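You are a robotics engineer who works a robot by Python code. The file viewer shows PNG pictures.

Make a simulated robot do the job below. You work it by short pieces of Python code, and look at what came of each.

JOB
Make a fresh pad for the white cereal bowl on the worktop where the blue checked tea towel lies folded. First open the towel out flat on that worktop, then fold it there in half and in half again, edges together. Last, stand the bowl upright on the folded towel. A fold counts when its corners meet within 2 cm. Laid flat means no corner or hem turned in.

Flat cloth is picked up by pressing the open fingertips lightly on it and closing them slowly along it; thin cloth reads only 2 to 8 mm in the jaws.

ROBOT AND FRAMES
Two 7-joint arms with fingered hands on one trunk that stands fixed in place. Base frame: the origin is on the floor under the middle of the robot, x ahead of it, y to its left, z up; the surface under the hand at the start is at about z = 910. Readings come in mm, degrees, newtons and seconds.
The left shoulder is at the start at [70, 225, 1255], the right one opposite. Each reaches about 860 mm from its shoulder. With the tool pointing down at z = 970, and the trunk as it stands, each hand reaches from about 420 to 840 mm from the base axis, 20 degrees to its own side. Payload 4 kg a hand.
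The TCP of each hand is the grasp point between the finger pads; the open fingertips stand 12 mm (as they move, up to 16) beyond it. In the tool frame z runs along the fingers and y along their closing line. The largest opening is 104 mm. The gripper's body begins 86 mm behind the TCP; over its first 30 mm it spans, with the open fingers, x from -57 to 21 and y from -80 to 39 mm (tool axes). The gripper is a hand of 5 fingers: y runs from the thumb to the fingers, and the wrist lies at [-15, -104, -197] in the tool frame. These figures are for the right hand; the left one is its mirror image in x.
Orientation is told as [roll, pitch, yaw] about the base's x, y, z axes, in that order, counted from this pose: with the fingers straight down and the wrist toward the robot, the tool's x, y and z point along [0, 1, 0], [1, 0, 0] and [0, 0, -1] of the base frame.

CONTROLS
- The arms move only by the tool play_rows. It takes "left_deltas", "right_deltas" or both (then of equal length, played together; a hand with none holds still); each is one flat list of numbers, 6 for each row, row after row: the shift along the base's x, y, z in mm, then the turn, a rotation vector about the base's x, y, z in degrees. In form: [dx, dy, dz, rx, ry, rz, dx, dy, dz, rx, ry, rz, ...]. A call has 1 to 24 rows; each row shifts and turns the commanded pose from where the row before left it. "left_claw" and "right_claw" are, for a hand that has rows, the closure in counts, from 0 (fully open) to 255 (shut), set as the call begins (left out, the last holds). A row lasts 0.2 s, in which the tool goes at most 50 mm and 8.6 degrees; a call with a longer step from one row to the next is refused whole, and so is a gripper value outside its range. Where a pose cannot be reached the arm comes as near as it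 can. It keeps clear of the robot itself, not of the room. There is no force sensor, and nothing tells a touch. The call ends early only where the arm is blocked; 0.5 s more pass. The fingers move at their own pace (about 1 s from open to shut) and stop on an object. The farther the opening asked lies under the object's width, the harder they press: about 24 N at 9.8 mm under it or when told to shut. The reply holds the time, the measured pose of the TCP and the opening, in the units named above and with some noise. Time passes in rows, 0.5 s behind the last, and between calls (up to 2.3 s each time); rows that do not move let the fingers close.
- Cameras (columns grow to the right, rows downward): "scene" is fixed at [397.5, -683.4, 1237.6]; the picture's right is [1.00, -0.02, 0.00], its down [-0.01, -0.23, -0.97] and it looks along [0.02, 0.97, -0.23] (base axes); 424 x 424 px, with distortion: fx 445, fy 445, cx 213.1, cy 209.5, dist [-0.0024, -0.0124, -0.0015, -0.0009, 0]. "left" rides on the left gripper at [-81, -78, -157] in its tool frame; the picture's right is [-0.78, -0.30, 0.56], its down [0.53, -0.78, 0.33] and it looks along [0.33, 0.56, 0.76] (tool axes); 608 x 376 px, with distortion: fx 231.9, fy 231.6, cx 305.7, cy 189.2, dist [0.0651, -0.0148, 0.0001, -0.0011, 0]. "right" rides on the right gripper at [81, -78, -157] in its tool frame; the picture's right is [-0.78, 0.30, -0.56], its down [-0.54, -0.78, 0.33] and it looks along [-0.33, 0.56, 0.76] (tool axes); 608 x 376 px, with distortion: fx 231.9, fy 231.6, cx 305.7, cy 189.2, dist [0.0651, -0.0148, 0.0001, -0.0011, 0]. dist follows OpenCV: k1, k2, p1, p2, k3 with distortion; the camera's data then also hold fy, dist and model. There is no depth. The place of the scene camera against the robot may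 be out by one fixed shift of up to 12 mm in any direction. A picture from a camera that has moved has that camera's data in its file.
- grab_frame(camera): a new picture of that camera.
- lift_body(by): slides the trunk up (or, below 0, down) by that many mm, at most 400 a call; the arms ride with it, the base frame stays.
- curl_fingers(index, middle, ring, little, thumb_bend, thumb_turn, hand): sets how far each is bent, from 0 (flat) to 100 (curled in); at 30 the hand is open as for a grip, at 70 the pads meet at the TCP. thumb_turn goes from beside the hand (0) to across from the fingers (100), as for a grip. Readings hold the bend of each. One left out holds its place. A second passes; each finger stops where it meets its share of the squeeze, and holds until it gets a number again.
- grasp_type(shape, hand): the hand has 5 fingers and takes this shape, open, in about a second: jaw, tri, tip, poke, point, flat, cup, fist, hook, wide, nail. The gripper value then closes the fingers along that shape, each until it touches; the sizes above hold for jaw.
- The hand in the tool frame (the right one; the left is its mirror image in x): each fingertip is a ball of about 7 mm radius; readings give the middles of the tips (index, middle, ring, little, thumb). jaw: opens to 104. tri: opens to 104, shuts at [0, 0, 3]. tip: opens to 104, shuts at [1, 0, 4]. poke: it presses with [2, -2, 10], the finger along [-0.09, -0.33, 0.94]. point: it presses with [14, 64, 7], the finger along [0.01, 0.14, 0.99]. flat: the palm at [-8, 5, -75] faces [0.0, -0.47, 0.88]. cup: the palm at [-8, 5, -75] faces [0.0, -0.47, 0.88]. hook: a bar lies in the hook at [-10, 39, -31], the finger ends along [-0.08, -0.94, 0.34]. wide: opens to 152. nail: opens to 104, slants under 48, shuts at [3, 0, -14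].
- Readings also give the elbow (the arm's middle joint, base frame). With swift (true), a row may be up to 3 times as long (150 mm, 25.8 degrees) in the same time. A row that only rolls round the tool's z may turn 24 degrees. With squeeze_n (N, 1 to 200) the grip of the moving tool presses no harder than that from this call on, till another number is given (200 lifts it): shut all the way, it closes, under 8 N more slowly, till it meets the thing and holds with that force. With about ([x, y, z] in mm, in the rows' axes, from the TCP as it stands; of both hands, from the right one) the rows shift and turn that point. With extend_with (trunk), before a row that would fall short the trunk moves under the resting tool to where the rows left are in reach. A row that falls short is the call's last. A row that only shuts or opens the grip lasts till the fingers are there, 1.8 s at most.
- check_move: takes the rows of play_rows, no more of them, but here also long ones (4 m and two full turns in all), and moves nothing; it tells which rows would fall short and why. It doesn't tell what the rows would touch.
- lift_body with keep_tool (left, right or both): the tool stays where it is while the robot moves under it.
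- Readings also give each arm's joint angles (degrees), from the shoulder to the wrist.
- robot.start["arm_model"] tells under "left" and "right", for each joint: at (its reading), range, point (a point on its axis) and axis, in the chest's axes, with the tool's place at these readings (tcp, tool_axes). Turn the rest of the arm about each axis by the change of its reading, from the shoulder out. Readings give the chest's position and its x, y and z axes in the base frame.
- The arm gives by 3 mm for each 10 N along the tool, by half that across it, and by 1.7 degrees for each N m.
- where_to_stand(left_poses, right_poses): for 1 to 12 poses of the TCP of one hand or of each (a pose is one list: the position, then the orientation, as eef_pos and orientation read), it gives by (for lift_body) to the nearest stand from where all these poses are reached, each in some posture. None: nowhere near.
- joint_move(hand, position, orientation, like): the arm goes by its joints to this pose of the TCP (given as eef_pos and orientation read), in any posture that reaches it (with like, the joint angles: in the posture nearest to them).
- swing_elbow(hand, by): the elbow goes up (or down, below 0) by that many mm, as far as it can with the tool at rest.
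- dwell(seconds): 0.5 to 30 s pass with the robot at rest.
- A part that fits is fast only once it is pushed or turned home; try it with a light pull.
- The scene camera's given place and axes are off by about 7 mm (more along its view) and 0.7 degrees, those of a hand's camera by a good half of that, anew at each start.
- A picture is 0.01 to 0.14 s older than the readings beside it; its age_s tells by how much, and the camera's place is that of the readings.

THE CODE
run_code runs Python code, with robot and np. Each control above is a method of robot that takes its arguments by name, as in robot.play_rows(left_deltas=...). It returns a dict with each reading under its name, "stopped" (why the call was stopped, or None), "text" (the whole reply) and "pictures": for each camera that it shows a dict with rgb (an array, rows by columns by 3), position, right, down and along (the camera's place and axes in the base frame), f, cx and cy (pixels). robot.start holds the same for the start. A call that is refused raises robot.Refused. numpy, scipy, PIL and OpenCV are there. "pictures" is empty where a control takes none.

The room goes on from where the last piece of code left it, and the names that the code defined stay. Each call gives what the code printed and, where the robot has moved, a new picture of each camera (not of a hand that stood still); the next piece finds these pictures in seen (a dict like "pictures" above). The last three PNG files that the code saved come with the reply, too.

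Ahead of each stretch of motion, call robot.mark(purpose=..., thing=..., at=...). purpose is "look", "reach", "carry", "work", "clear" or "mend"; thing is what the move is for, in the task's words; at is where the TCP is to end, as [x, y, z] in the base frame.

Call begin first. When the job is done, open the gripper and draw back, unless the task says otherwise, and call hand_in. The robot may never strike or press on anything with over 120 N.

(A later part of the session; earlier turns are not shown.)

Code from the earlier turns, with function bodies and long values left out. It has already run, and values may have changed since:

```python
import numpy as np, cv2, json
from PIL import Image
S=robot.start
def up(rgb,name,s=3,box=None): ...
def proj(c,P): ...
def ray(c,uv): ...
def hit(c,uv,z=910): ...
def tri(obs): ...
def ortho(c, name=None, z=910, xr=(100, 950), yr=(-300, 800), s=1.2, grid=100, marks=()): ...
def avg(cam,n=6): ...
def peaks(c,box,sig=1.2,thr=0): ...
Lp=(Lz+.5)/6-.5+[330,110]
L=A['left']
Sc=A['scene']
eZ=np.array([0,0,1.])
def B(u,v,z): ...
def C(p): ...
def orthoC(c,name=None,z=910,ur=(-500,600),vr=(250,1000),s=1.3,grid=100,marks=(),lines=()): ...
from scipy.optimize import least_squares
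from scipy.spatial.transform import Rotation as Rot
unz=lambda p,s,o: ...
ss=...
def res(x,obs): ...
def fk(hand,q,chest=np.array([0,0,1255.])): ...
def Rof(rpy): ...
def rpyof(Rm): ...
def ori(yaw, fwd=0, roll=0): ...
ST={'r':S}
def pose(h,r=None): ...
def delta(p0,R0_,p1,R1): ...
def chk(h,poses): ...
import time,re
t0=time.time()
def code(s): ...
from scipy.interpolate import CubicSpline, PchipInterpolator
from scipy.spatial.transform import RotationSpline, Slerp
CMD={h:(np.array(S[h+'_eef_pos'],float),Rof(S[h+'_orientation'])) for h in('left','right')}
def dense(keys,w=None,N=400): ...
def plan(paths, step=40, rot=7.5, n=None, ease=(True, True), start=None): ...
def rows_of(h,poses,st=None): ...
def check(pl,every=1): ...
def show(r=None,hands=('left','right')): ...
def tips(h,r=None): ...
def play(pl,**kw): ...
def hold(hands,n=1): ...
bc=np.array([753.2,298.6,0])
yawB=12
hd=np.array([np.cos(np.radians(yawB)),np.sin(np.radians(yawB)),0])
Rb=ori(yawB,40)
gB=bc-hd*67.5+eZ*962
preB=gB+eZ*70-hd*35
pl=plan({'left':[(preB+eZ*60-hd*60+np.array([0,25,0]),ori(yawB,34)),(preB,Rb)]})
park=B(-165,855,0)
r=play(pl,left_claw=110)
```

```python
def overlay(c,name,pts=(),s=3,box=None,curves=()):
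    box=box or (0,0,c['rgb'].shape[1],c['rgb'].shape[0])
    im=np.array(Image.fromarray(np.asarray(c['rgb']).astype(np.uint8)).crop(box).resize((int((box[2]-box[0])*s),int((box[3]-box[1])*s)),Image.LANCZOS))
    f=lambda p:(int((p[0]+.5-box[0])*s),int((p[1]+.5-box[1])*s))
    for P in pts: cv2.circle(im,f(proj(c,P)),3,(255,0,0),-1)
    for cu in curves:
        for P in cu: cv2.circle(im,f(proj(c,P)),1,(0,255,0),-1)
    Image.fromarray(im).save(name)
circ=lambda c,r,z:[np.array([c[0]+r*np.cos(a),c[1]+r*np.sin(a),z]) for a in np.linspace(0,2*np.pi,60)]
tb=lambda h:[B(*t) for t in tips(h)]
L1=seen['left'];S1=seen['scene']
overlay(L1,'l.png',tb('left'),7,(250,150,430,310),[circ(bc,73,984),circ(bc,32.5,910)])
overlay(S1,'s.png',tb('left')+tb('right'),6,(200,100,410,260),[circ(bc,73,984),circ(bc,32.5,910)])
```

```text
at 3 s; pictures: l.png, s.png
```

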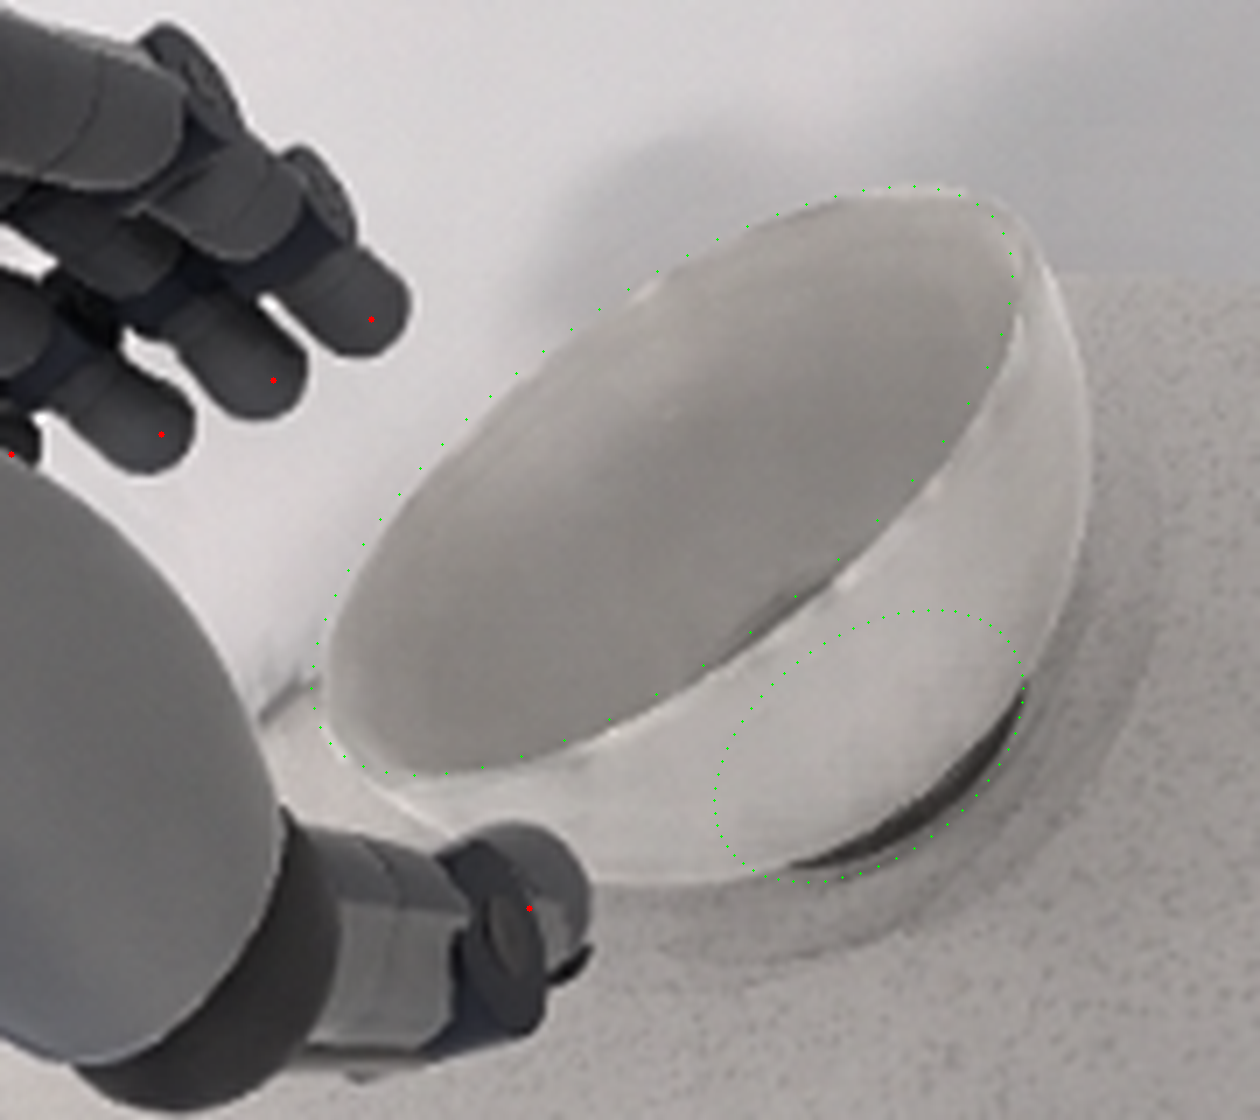

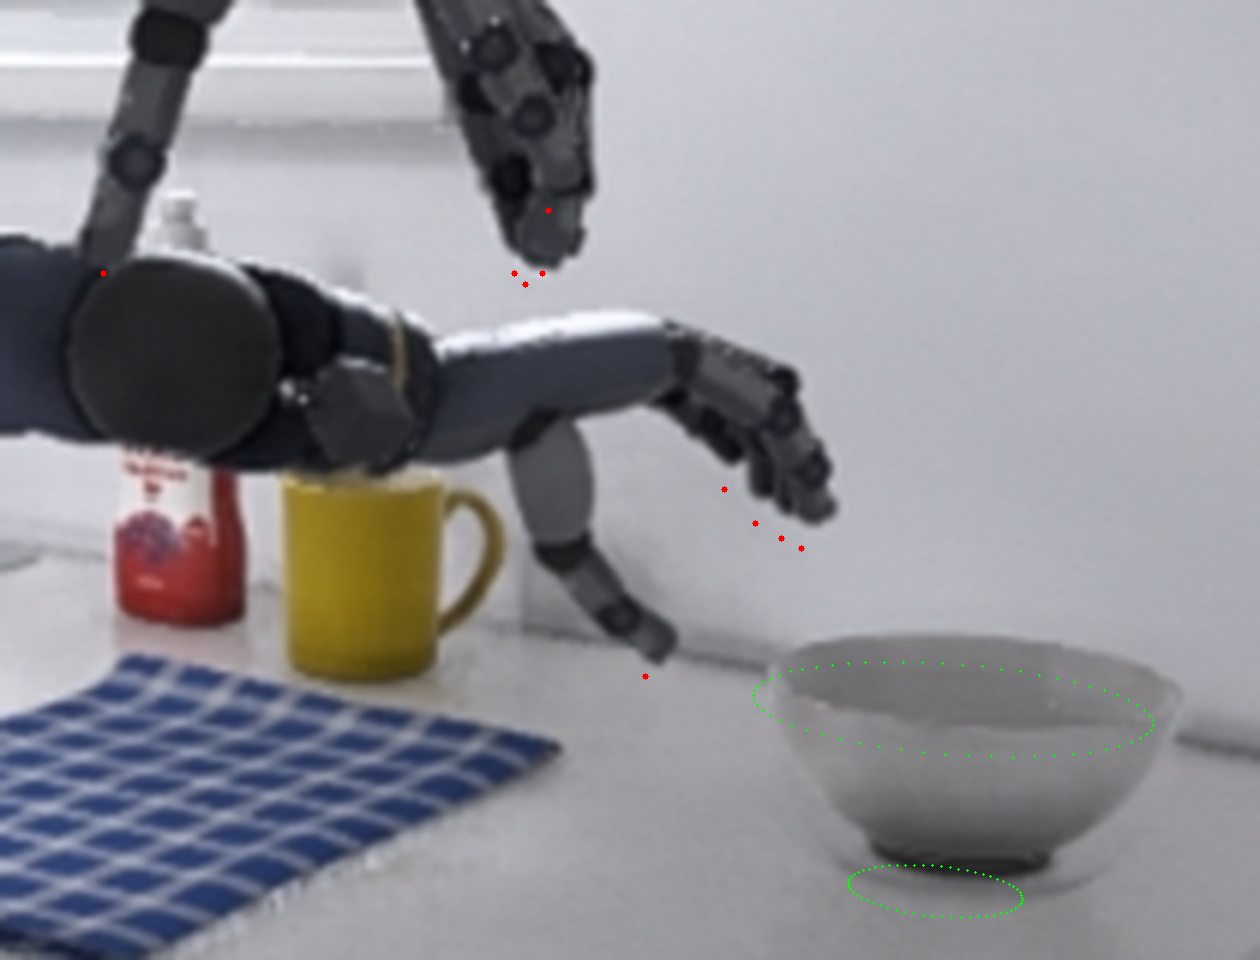

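```python
off=CMD['left'][0]-pose('left')[0]
gB=bc-hd*68+eZ*962
pl=plan({'left':[(gB,Rb)]},step=25)
r=play(pl)
r=play(hold(['left'],1),left_claw=255);show(hands=['left']);print(r['left_fingertips']);print(tips('left').round(1))
```

```text
t 7.5 stopped None chest [-0.7, -0.4, 1255.6]
left uvz [-282.9  687.7  961.3] rpy [0.0, -39.6, 12.4] err(uvz) [ 1.5  1.  -0.7] open 5.4 bend [70.0, 70.0, 64.0, 71.0, 67.0, 100.0] 
   q [44.3, 46.5, -63.2, 95.0, -18.4, -54.7, 88.0] elbow uvz [ 148.  492. 1089.]
[[-8.0, 6.8, 4.4], [9.4, 8.4, 2.5], [27.2, 16.4, -1.5], [41.7, 5.2, -12.7], [-1.9, -4.6, 0.5]]
[[-294.   690.1  962.2]
 [-279.3  699.5  964.7]
 [-266.3  712.2  972.9]
 [-245.6  706.7  974.4]
 [-282.8  683.9  958. ]]
at 8 s; pictures: scene, left
```

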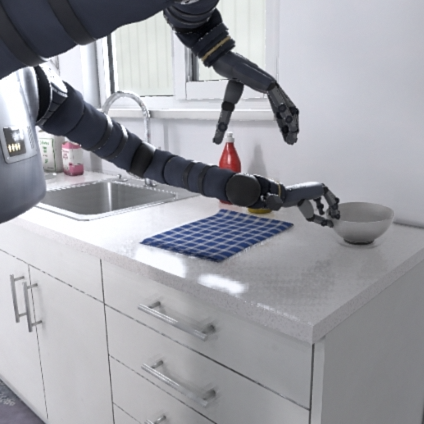

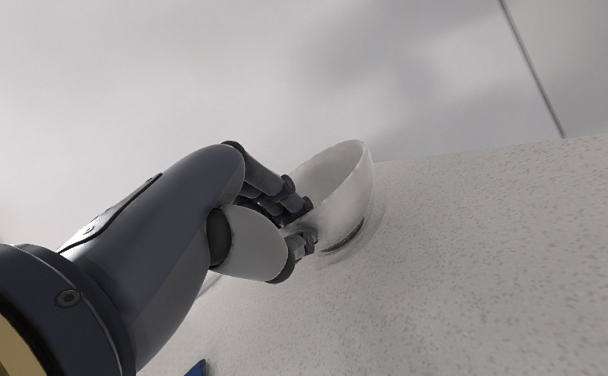

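```python
Lg=seen['left']
gP=gB+park-bc
robot.mark(purpose='carry',thing='white cereal bowl, aside to make room',at=[float(x) for x in gP])
dv=(gP-gB)
pl=plan({'left':[(gB+eZ*14+dv*0.02,Rb),(gB+eZ*24+dv*0.2,Rb)]},step=14)
r=play(pl);show(hands=['left']);print(r['left_fingertips'])
c=robot.grab_frame(camera='left')['pictures']['left'];sc=robot.grab_frame(camera='scene')['pictures']['scene']
a=np.array(Image.fromarray(Lg['rgb']).crop((240,120,400,290)).resize((640,680),Image.LANCZOS));b=np.array(Image.fromarray(c['rgb']).crop((240,120,400,290)).resize((640,680),Image.LANCZOS))
Image.fromarray(np.hstack([a,b])).save('l.png');up(sc['rgb'],'s.png',7,(260,160,410,260))
```

```text
t 9.7 stopped None chest [1.0, 1.3, 1253.9]
left uvz [-255.1  708.5  984.8] rpy [0.1, -40.1, 12.1] err(uvz) [-2.  -0.4 -1.2] open 4.0 bend [70.0, 70.0, 67.0, 71.0, 68.0, 100.0] 
   q [45.6, 52.7, -62.6, 98.1, -14.7, -52.2, 87.5] elbow uvz [ 175.  498. 1109.]
[[-5.5, 7.4, 4.1], [9.4, 8.4, 2.5], [27.5, 13.3, -1.3], [41.7, 5.2, -12.7], [-0.7, -5.0, -0.1]]
at 10 s; pictures: scene, left, l.png, s.png
```

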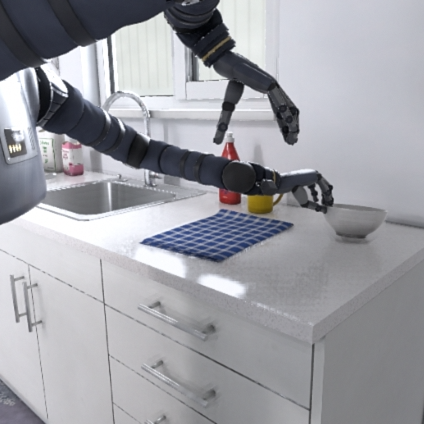

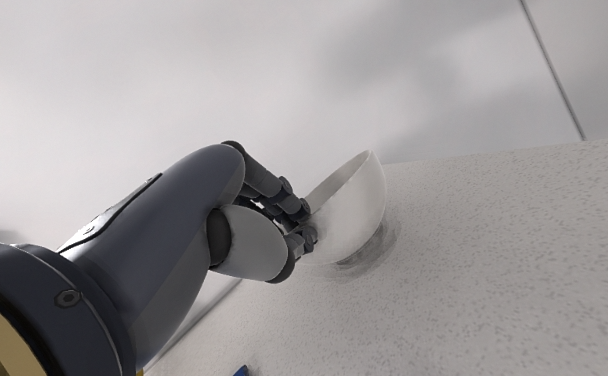

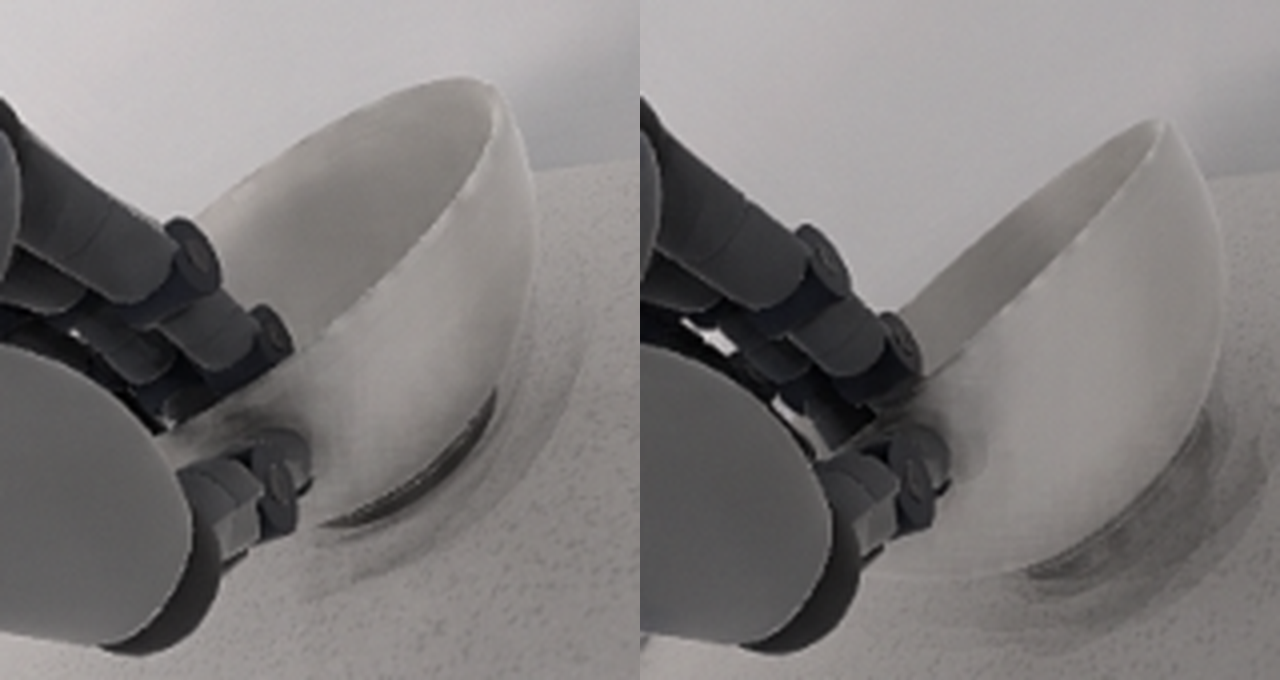

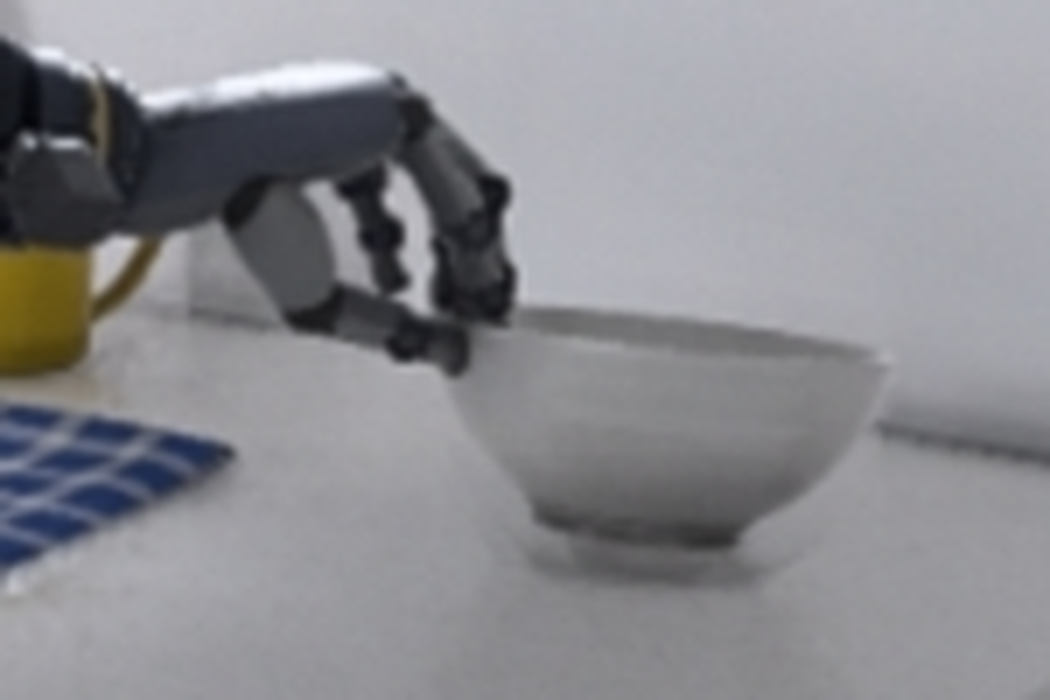

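```python
# calibrate scene camera from known points (start pose crossings + fingertips + bowl)
def adj(c,x):
    c=dict(c);Rr=Rot.from_rotvec(np.radians(x[3:6])).as_matrix()
    c['position']=np.asarray(c['position'])+x[:3]
    for k in('right','down','along'): c[k]=Rr@np.asarray(c[k])
    return c
obs3=[];obs2=[]
# towel crossings in the 9x zoom of the start scene picture
for (i,j),p in {(0,8):(760,528),(1,8):(650,503),(2,8):(548,472),(3,8):(448,447),(4,8):(352,425),(5,8):(258,402),(2,7):(635,440),(2,6):(714,410),(2,5):(794,379),(2,4):(866,350),(2,3):(935,322)}.items():
    obs3.append(hit(L,Lp[i,j],922.6));obs2.append(unz(p,9,(130,195)))
# fingertips at the bowl pre-grasp
obs3+=[B(-252.6,636.6,1003.4),B(-288.4,682.2,1049.8)];obs2+=[unz((657,640),6,(200,100)),unz((815,506),6,(200,100))]
pr,Rr_=pose('right',S);obs3+=[pr+Rr_@np.array(S['right_fingertips'][4])];obs2+=[unz((653,415),3,(0,0))]
pl_,Rl_=pose('left',S);obs3+=[pl_+Rl_@np.array(S['left_fingertips'][4])];obs2+=[unz((467,306),3,(0,0))]
obs3+=[B(-448,328,910)];obs2+=[unz((938,975),3,(0,0))]
obs3=np.array(obs3);obs2=np.array(obs2)
def rs(x):
    c=adj(Sc,x);return np.r_[(proj(c,obs3)-obs2).ravel(),0.4*res([753.2,298.6,982.5,73.5],[(c,ss)])*0.3,x[:3]/8,x[3:]/0.8]
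o=least_squares(rs,np.zeros(6));XS=o.x;print(XS.round(2),np.round(proj(adj(Sc,XS),obs3)-obs2,1))
SC=lambda c:adj(c,XS)
def rimfit(obs,x0,Rad=73.5):
    def f(x):
        n=np.array([x[3],x[4],1.]);n/=np.linalg.norm(n);a=np.cross(n,[0,1,0]);a/=np.linalg.norm(a);b=np.cross(n,a)
        th=np.linspace(0,2*np.pi,1500);P=x[:3]+Rad*(np.outer(np.cos(th),a)+np.outer(np.sin(th),b))
        out=[]
        for c,pts in obs:
            uv=proj(c,P);out+=[np.min(np.linalg.norm(uv-p,axis=1)) for p in pts]
        return out
    o=least_squares(f,x0,x_scale=[10,10,10,.1,.1],diff_step=None);return o.x,np.sqrt(np.mean(o.fun**2))
lp=unz([(1160-640,122),(1110-640,192),(1040-640,268),(960-640,350),(1120-640,136),(1040-640,195),(960-640,262),(910-640,308)],4,(240,120))
sp=unz([(888,358),(820,338),(720,320),(620,310),(540,306),(800,360),(700,356),(600,345),(520,333)],7,(260,160))
x,e=rimfit([(c,lp),(SC(sc),sp)],np.array([745,340,990,.15,.05]));print(x.round(2),e,C(x[:3]),np.degrees(np.arctan(np.hypot(x[3],x[4]))),pose('left')[0])
```

```text
[ -6.16  14.15 -15.51   0.34   1.01  -0.53] [[ 0.4 -0.7]
 [ 0.3 -0.7]
 [ 0.  -0.3]
 [-0.3 -0.2]
 [-0.4 -0.2]
 [-0.5 -0.1]
 [-0.  -0.6]
 [ 0.3 -0.9]
 [-0.  -0.8]
 [ 0.2 -0.9]
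 [ 0.6 -0.9]
 [ 0.2  1.1]
 [-0.   1.4]
 [-0.3  0.7]
 [-0.2  2.5]
 [-0.2  1.1]]
[7.4878e+02 3.3518e+02 9.8647e+02 1.2000e-01 1.3000e-01] 0.7040465040258415 [-292.46237734  766.47903051  986.47010125] 9.83889384934716 [681.4 320.6 984.8]
at 10 s; pictures: none, as the robot has not moved
```

```python
gP=np.array([658,478,970.])
p0=CMD['left'][0]
pl=plan({'left':[(p0+(gP-p0)*0.75+eZ*6,Rb),(gP,Rb)]},step=20)
r=play(pl);show(hands=['left']);print(r['left_fingertips'])
c=robot.grab_frame(camera='left')['pictures']['left'];sc=robot.grab_frame(camera='scene')['pictures']['scene']
overlay(c,'l.png',[],5,(220,100,440,310),[circ(park,73.5,982.5),circ(park,32.5,910)])
overlay(SC(sc),'s.png',[],7,(230,150,400,250),[circ(park,73.5,982.5),circ(park,32.5,910)])
```

```text
t 12.1 stopped None chest [0.4, -0.1, 1254.8]
left uvz [-126.4  800.2  970.4] rpy [0.1, -40.3, 11.9] err(uvz) [ 0.8 -3.1  0.4] open 4.0 bend [70.0, 69.0, 66.0, 71.0, 68.0, 100.0] 
   q [36.8, 67.4, -56.1, 89.0, -21.7, -29.7, 101.2] elbow uvz [ 254.  488. 1147.]
[[-5.3, 6.8, 4.6], [10.2, 9.6, 3.1], [27.0, 12.7, 0.0], [41.7, 5.2, -12.7], [-0.7, -5.0, -0.1]]
at 12 s; pictures: scene, left, l.png, s.png
```

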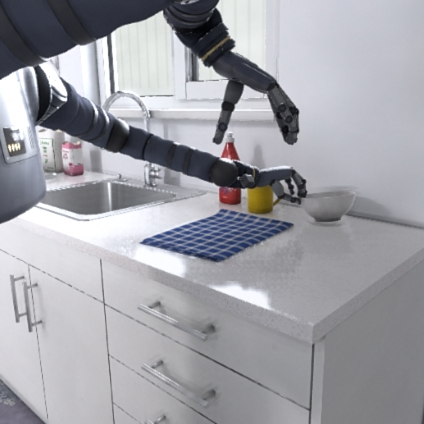

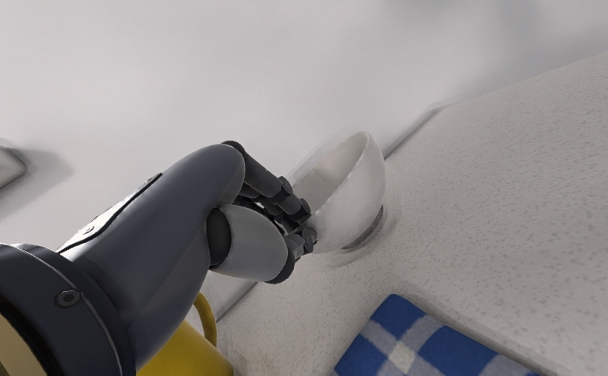

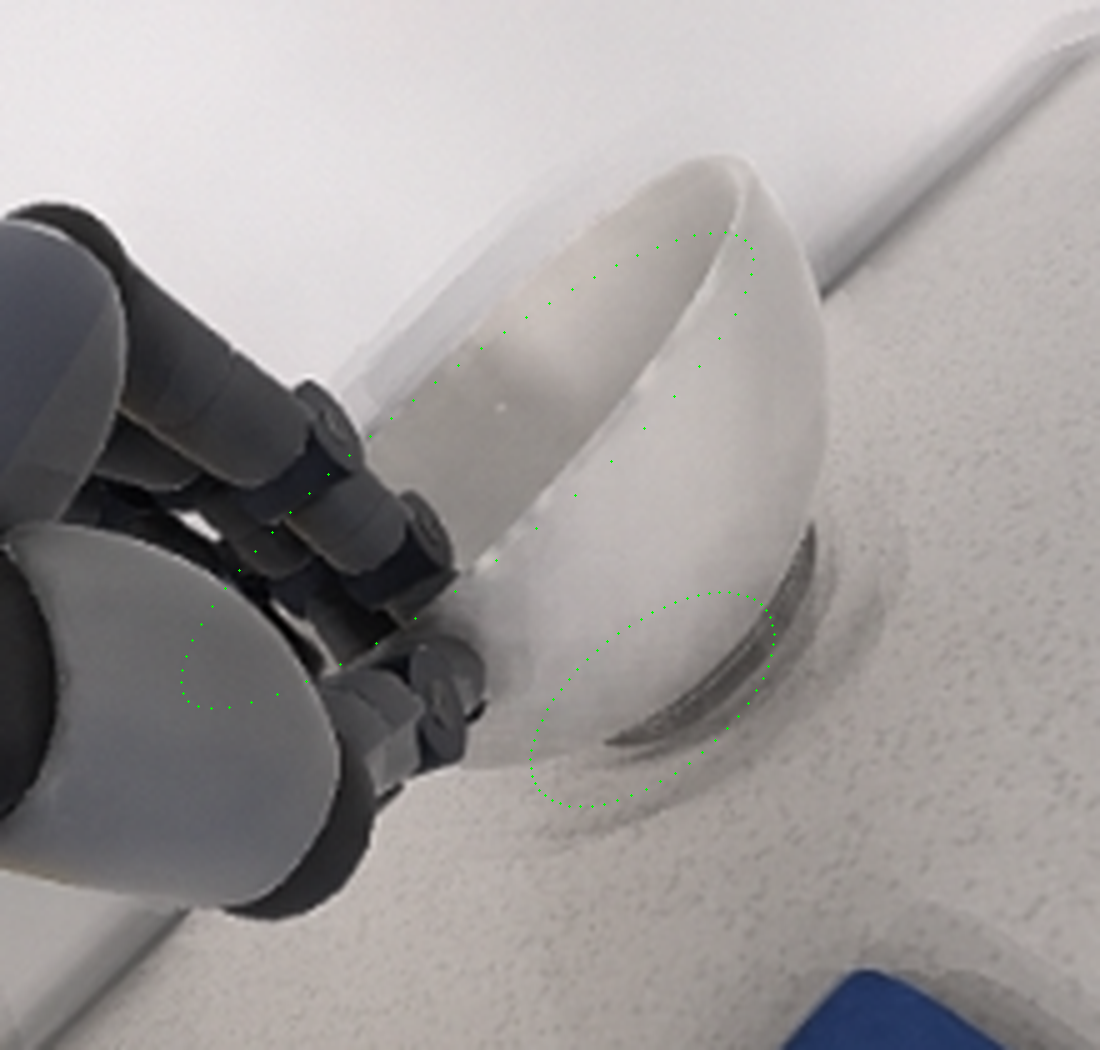

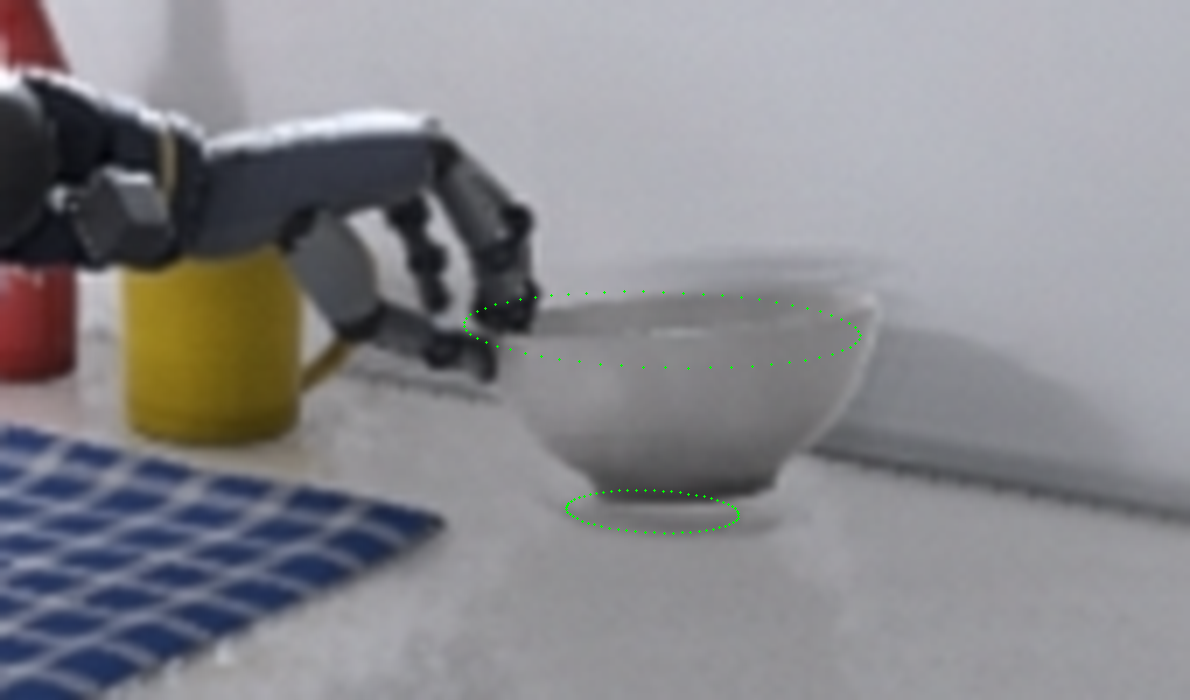

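```python
c=avg('left',3);sc=avg('scene',4)
lp=unz([(742,175),(735,228),(705,292),(632,395),(545,497),(485,562),(710,156),(660,178),(600,215),(480,330),(400,410)],5,(220,100))
sp=unz([(875,298),(830,316),(760,326),(680,332),(600,333),(540,331),(540,312),(620,297),(720,287)],7,(230,150))
x,e=rimfit([(c,lp),(SC(sc),sp)],np.array([725,490,985,0,0.]));print(x.round(2),e,C(x[:3]),np.degrees(np.arctan(np.hypot(x[3],x[4]))),pose('left')[0])
up(sc['rgb'],'s.png',12,(285,175,375,235));up(c['rgb'],'l.png',3)
orthoC(c,'lo.png',ur=(-500,100),vr=(600,1050),s=2)
```

```text
[ 7.1912e+02  4.7978e+02  9.8694e+02 -7.0000e-02  1.3000e-01] 1.0128416255334745 [-169.24007606  847.74555934  986.94011912] 8.380196920807956 [655.2 476.4 970.4]
at 12 s; pictures: s.png, l.png, lo.png
```

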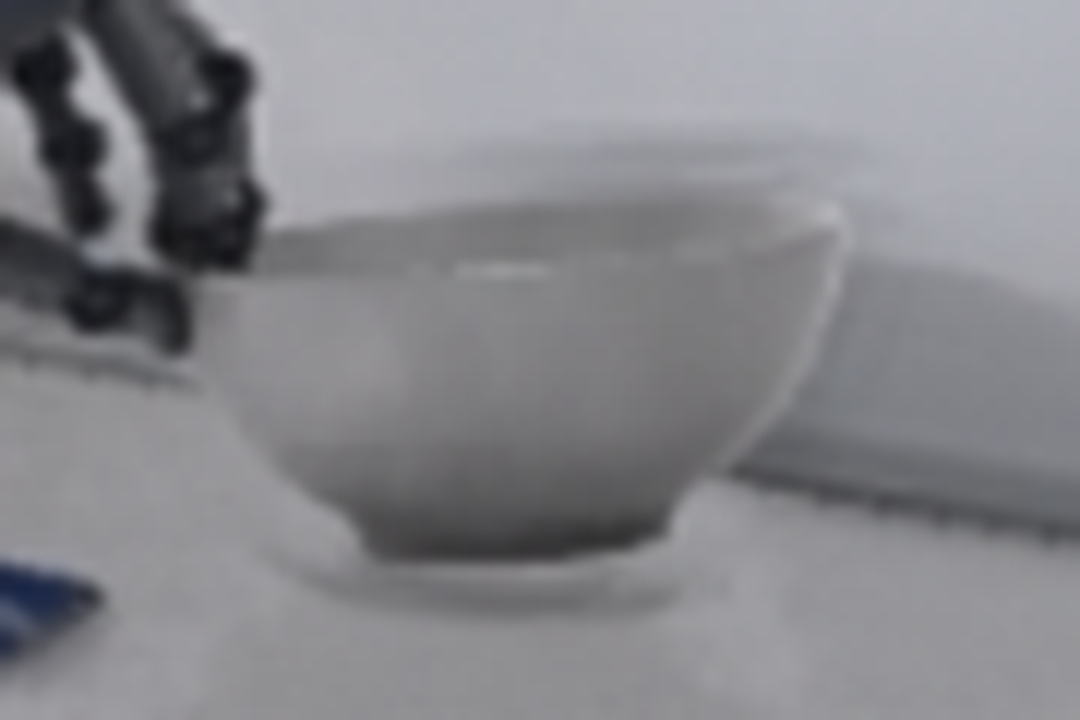

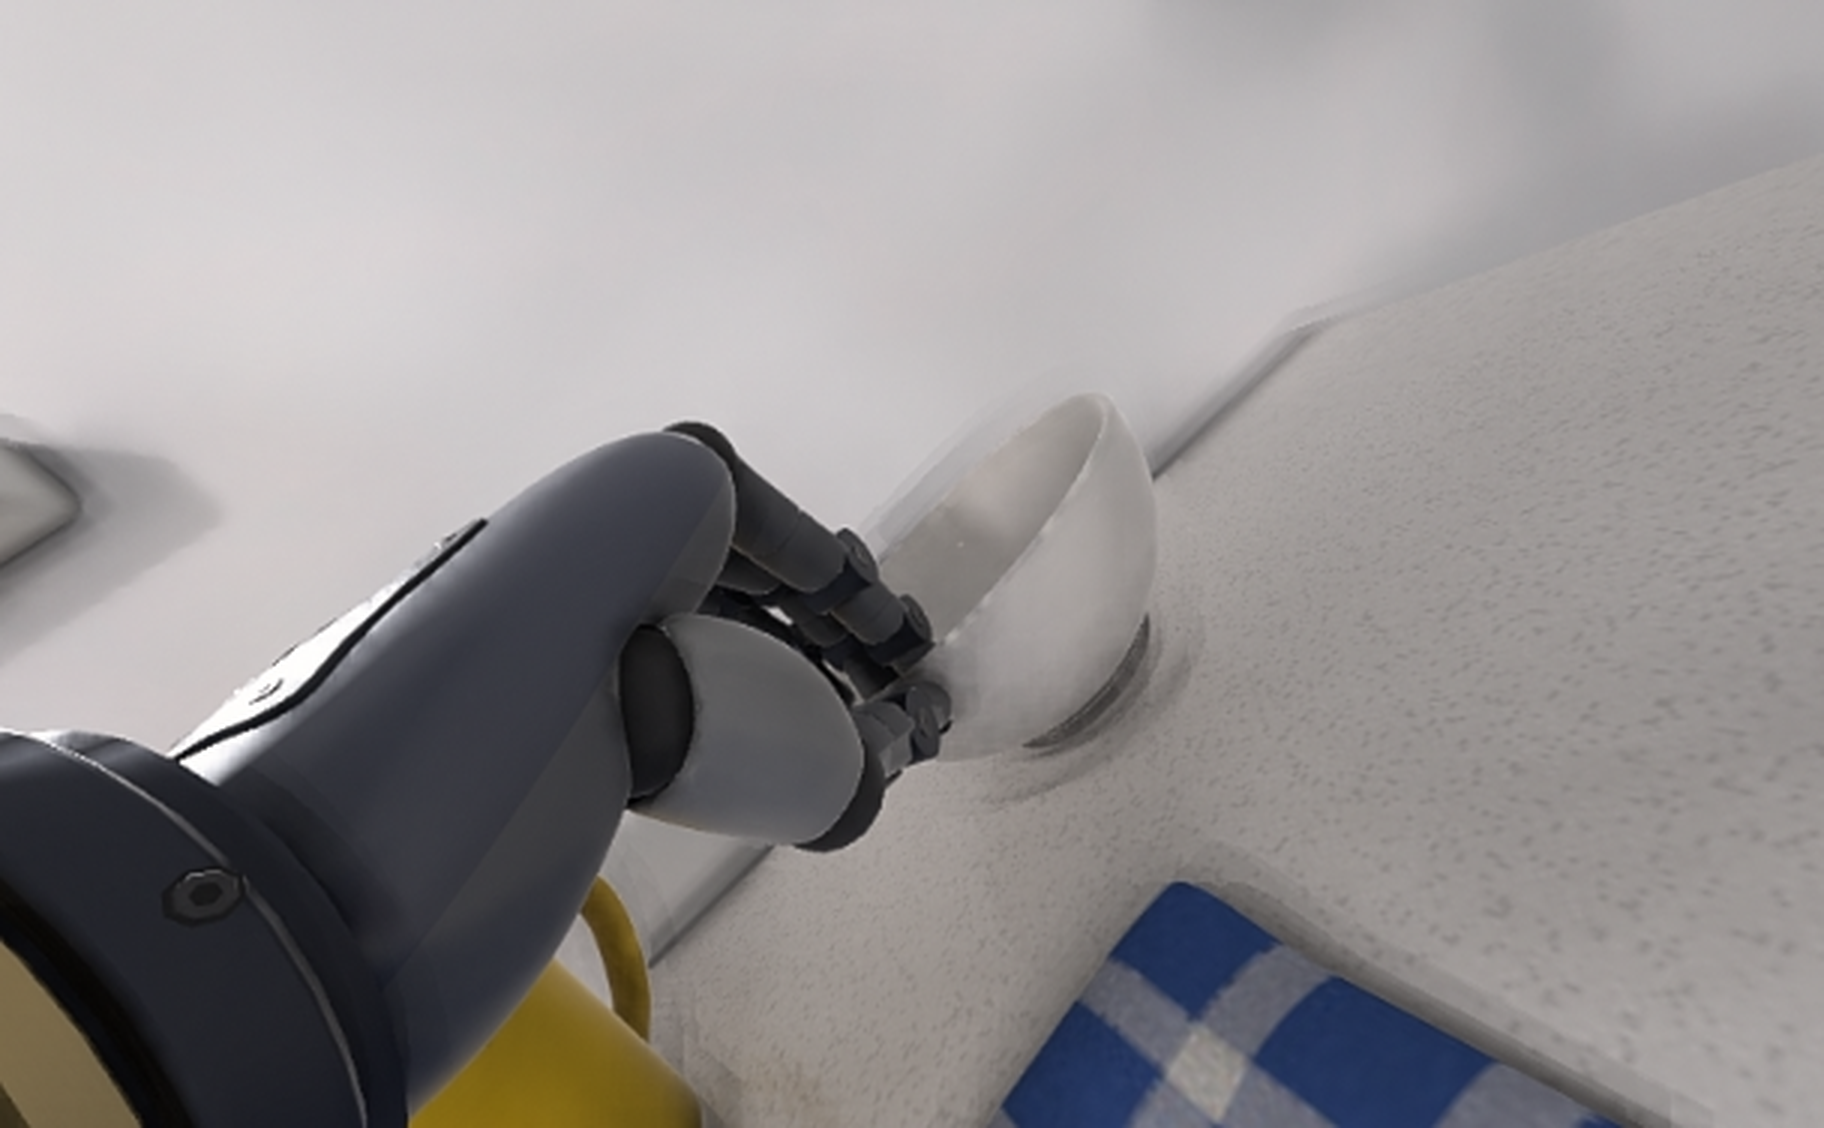

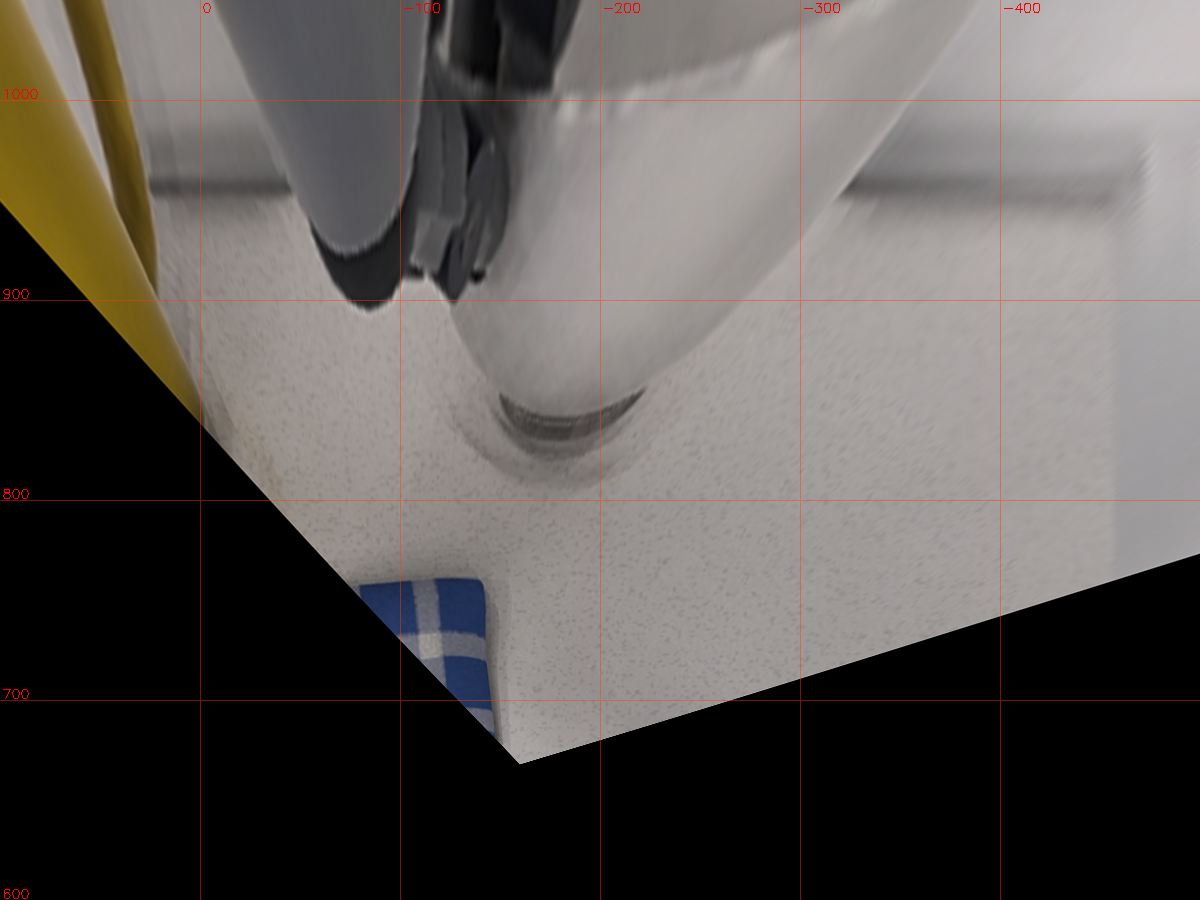

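```python
cor={'farR':((225,160),926),'farL':((78,712),930),'frontR':((1422,80),921),'frontL':((1385,995),922),'botL':((1466,1030),911),'botR':((1462,112),914)}
cor={k:C(hit(L,unz(p,6,(330,110)),z)) for k,(p,z) in cor.items()};print({k:v.round(1) for k,v in cor.items()})
Wc=C(np.array([[hit(L,p,922) for p in row] for row in Lp]));d=(Wc[:,1]-Wc[:,-1]).mean(0);a0=np.degrees(np.arctan2(d[0],d[1]));print('long axis from v toward u',a0)
c0=(cor['farR']+cor['farL']+cor['botL']+cor['botR'])/4;print(c0)
y0=45+a0
zp=930
seq=[(B(c0[0],c0[1],1000),ori(y0)),(B(c0[0],c0[1],zp),ori(y0)),(B(60,580,zp),ori(y0-35)),(B(110,592,zp),ori(y0-75)),(B(158,668,zp),ori(-45)),(B(158,668,990),ori(-45)),(B(300,668,990),ori(-45)),(B(300,668,925),ori(-45)),(B(150,668,1200),ori(-45)),(B(-150,668,1200),ori(-45)),(B(-330,668,930),ori(-45))]
print(chk('left',[(gP+eZ*60-hd*40,Rb)]+seq))
```

```text
{'farR': array([-137.2,  747.3,  926. ]), 'farL': array([ 88.4, 730. , 930. ]), 'frontR': array([-168.4,  438. ,  921. ]), 'frontL': array([ 57.4, 416.6, 922. ]), 'botL': array([ 58.6, 402.9, 911. ]), 'botR': array([-163.5,  429.5,  914. ])}
long axis from v toward u 5.322127185241697
[-38.40809322 577.4250714  920.25      ]
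left hand would fall short: row 12 (row 12: joint 1, 2 at its end (1 is at the shoulder); short by 94.0 mm and 0.0 degrees; another posture of the arm reaches the last pose; with extend_with the robot looks for a place from which the rows are in reach)
left fingertips at the last pose, as now bent (base frame): [[710.0, 232.0, 925.0], [722.0, 240.0, 925.0], [737.0, 250.0, 929.0], [741.0, 267.0, 941.0], [705.0, 242.0, 929.0]]
at 12 s; pictures: scene
```

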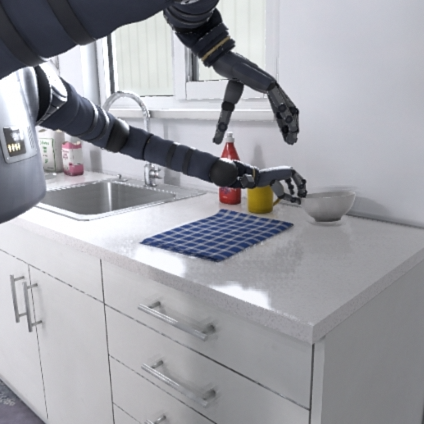

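```python
robot.mark(purpose='clear',thing='white cereal bowl',at=[float(x) for x in gP+eZ*60-hd*30])
r=play(hold(['left'],2),left_claw=175)
robot.mark(purpose='reach',thing='folded tea towel',at=[float(x) for x in B(c0[0],c0[1],932)])
pl=plan({'left':[(gP+eZ*45-hd*14,Rb),(B(-85,700,1040),ori(28,22)),(B(c0[0],c0[1],985),ori(y0))]},step=35)
k=4
r=play({'left':pl['left'][:k]},left_claw=140)
r=play({'left':pl['left'][k:]},left_claw=0)
show(hands=['left']);print(tips('left').round(1))
```

```text
t 16.8 stopped None chest [0.9, -0.2, 1257.7]
left uvz [-41.3 576.4 984.1] rpy [0.0, 0.1, 50.4] err(uvz) [-2.9 -1.  -0.9] open 96.8 bend [32.0, 30.0, 30.0, 34.0, 34.0, 97.0] 
   q [48.9, 75.1, -60.9, 129.7, 39.3, -96.0, 101.3] elbow uvz [ 276.  489. 1197.]
[[ -42.2  632.1  979.4]
 [ -23.8  633.8  981. ]
 [  -8.3  634.1  983.5]
 [   6.5  626.4 1000.8]
 [ -47.5  517.5  982.6]]
at 17 s; pictures: scene, left
```

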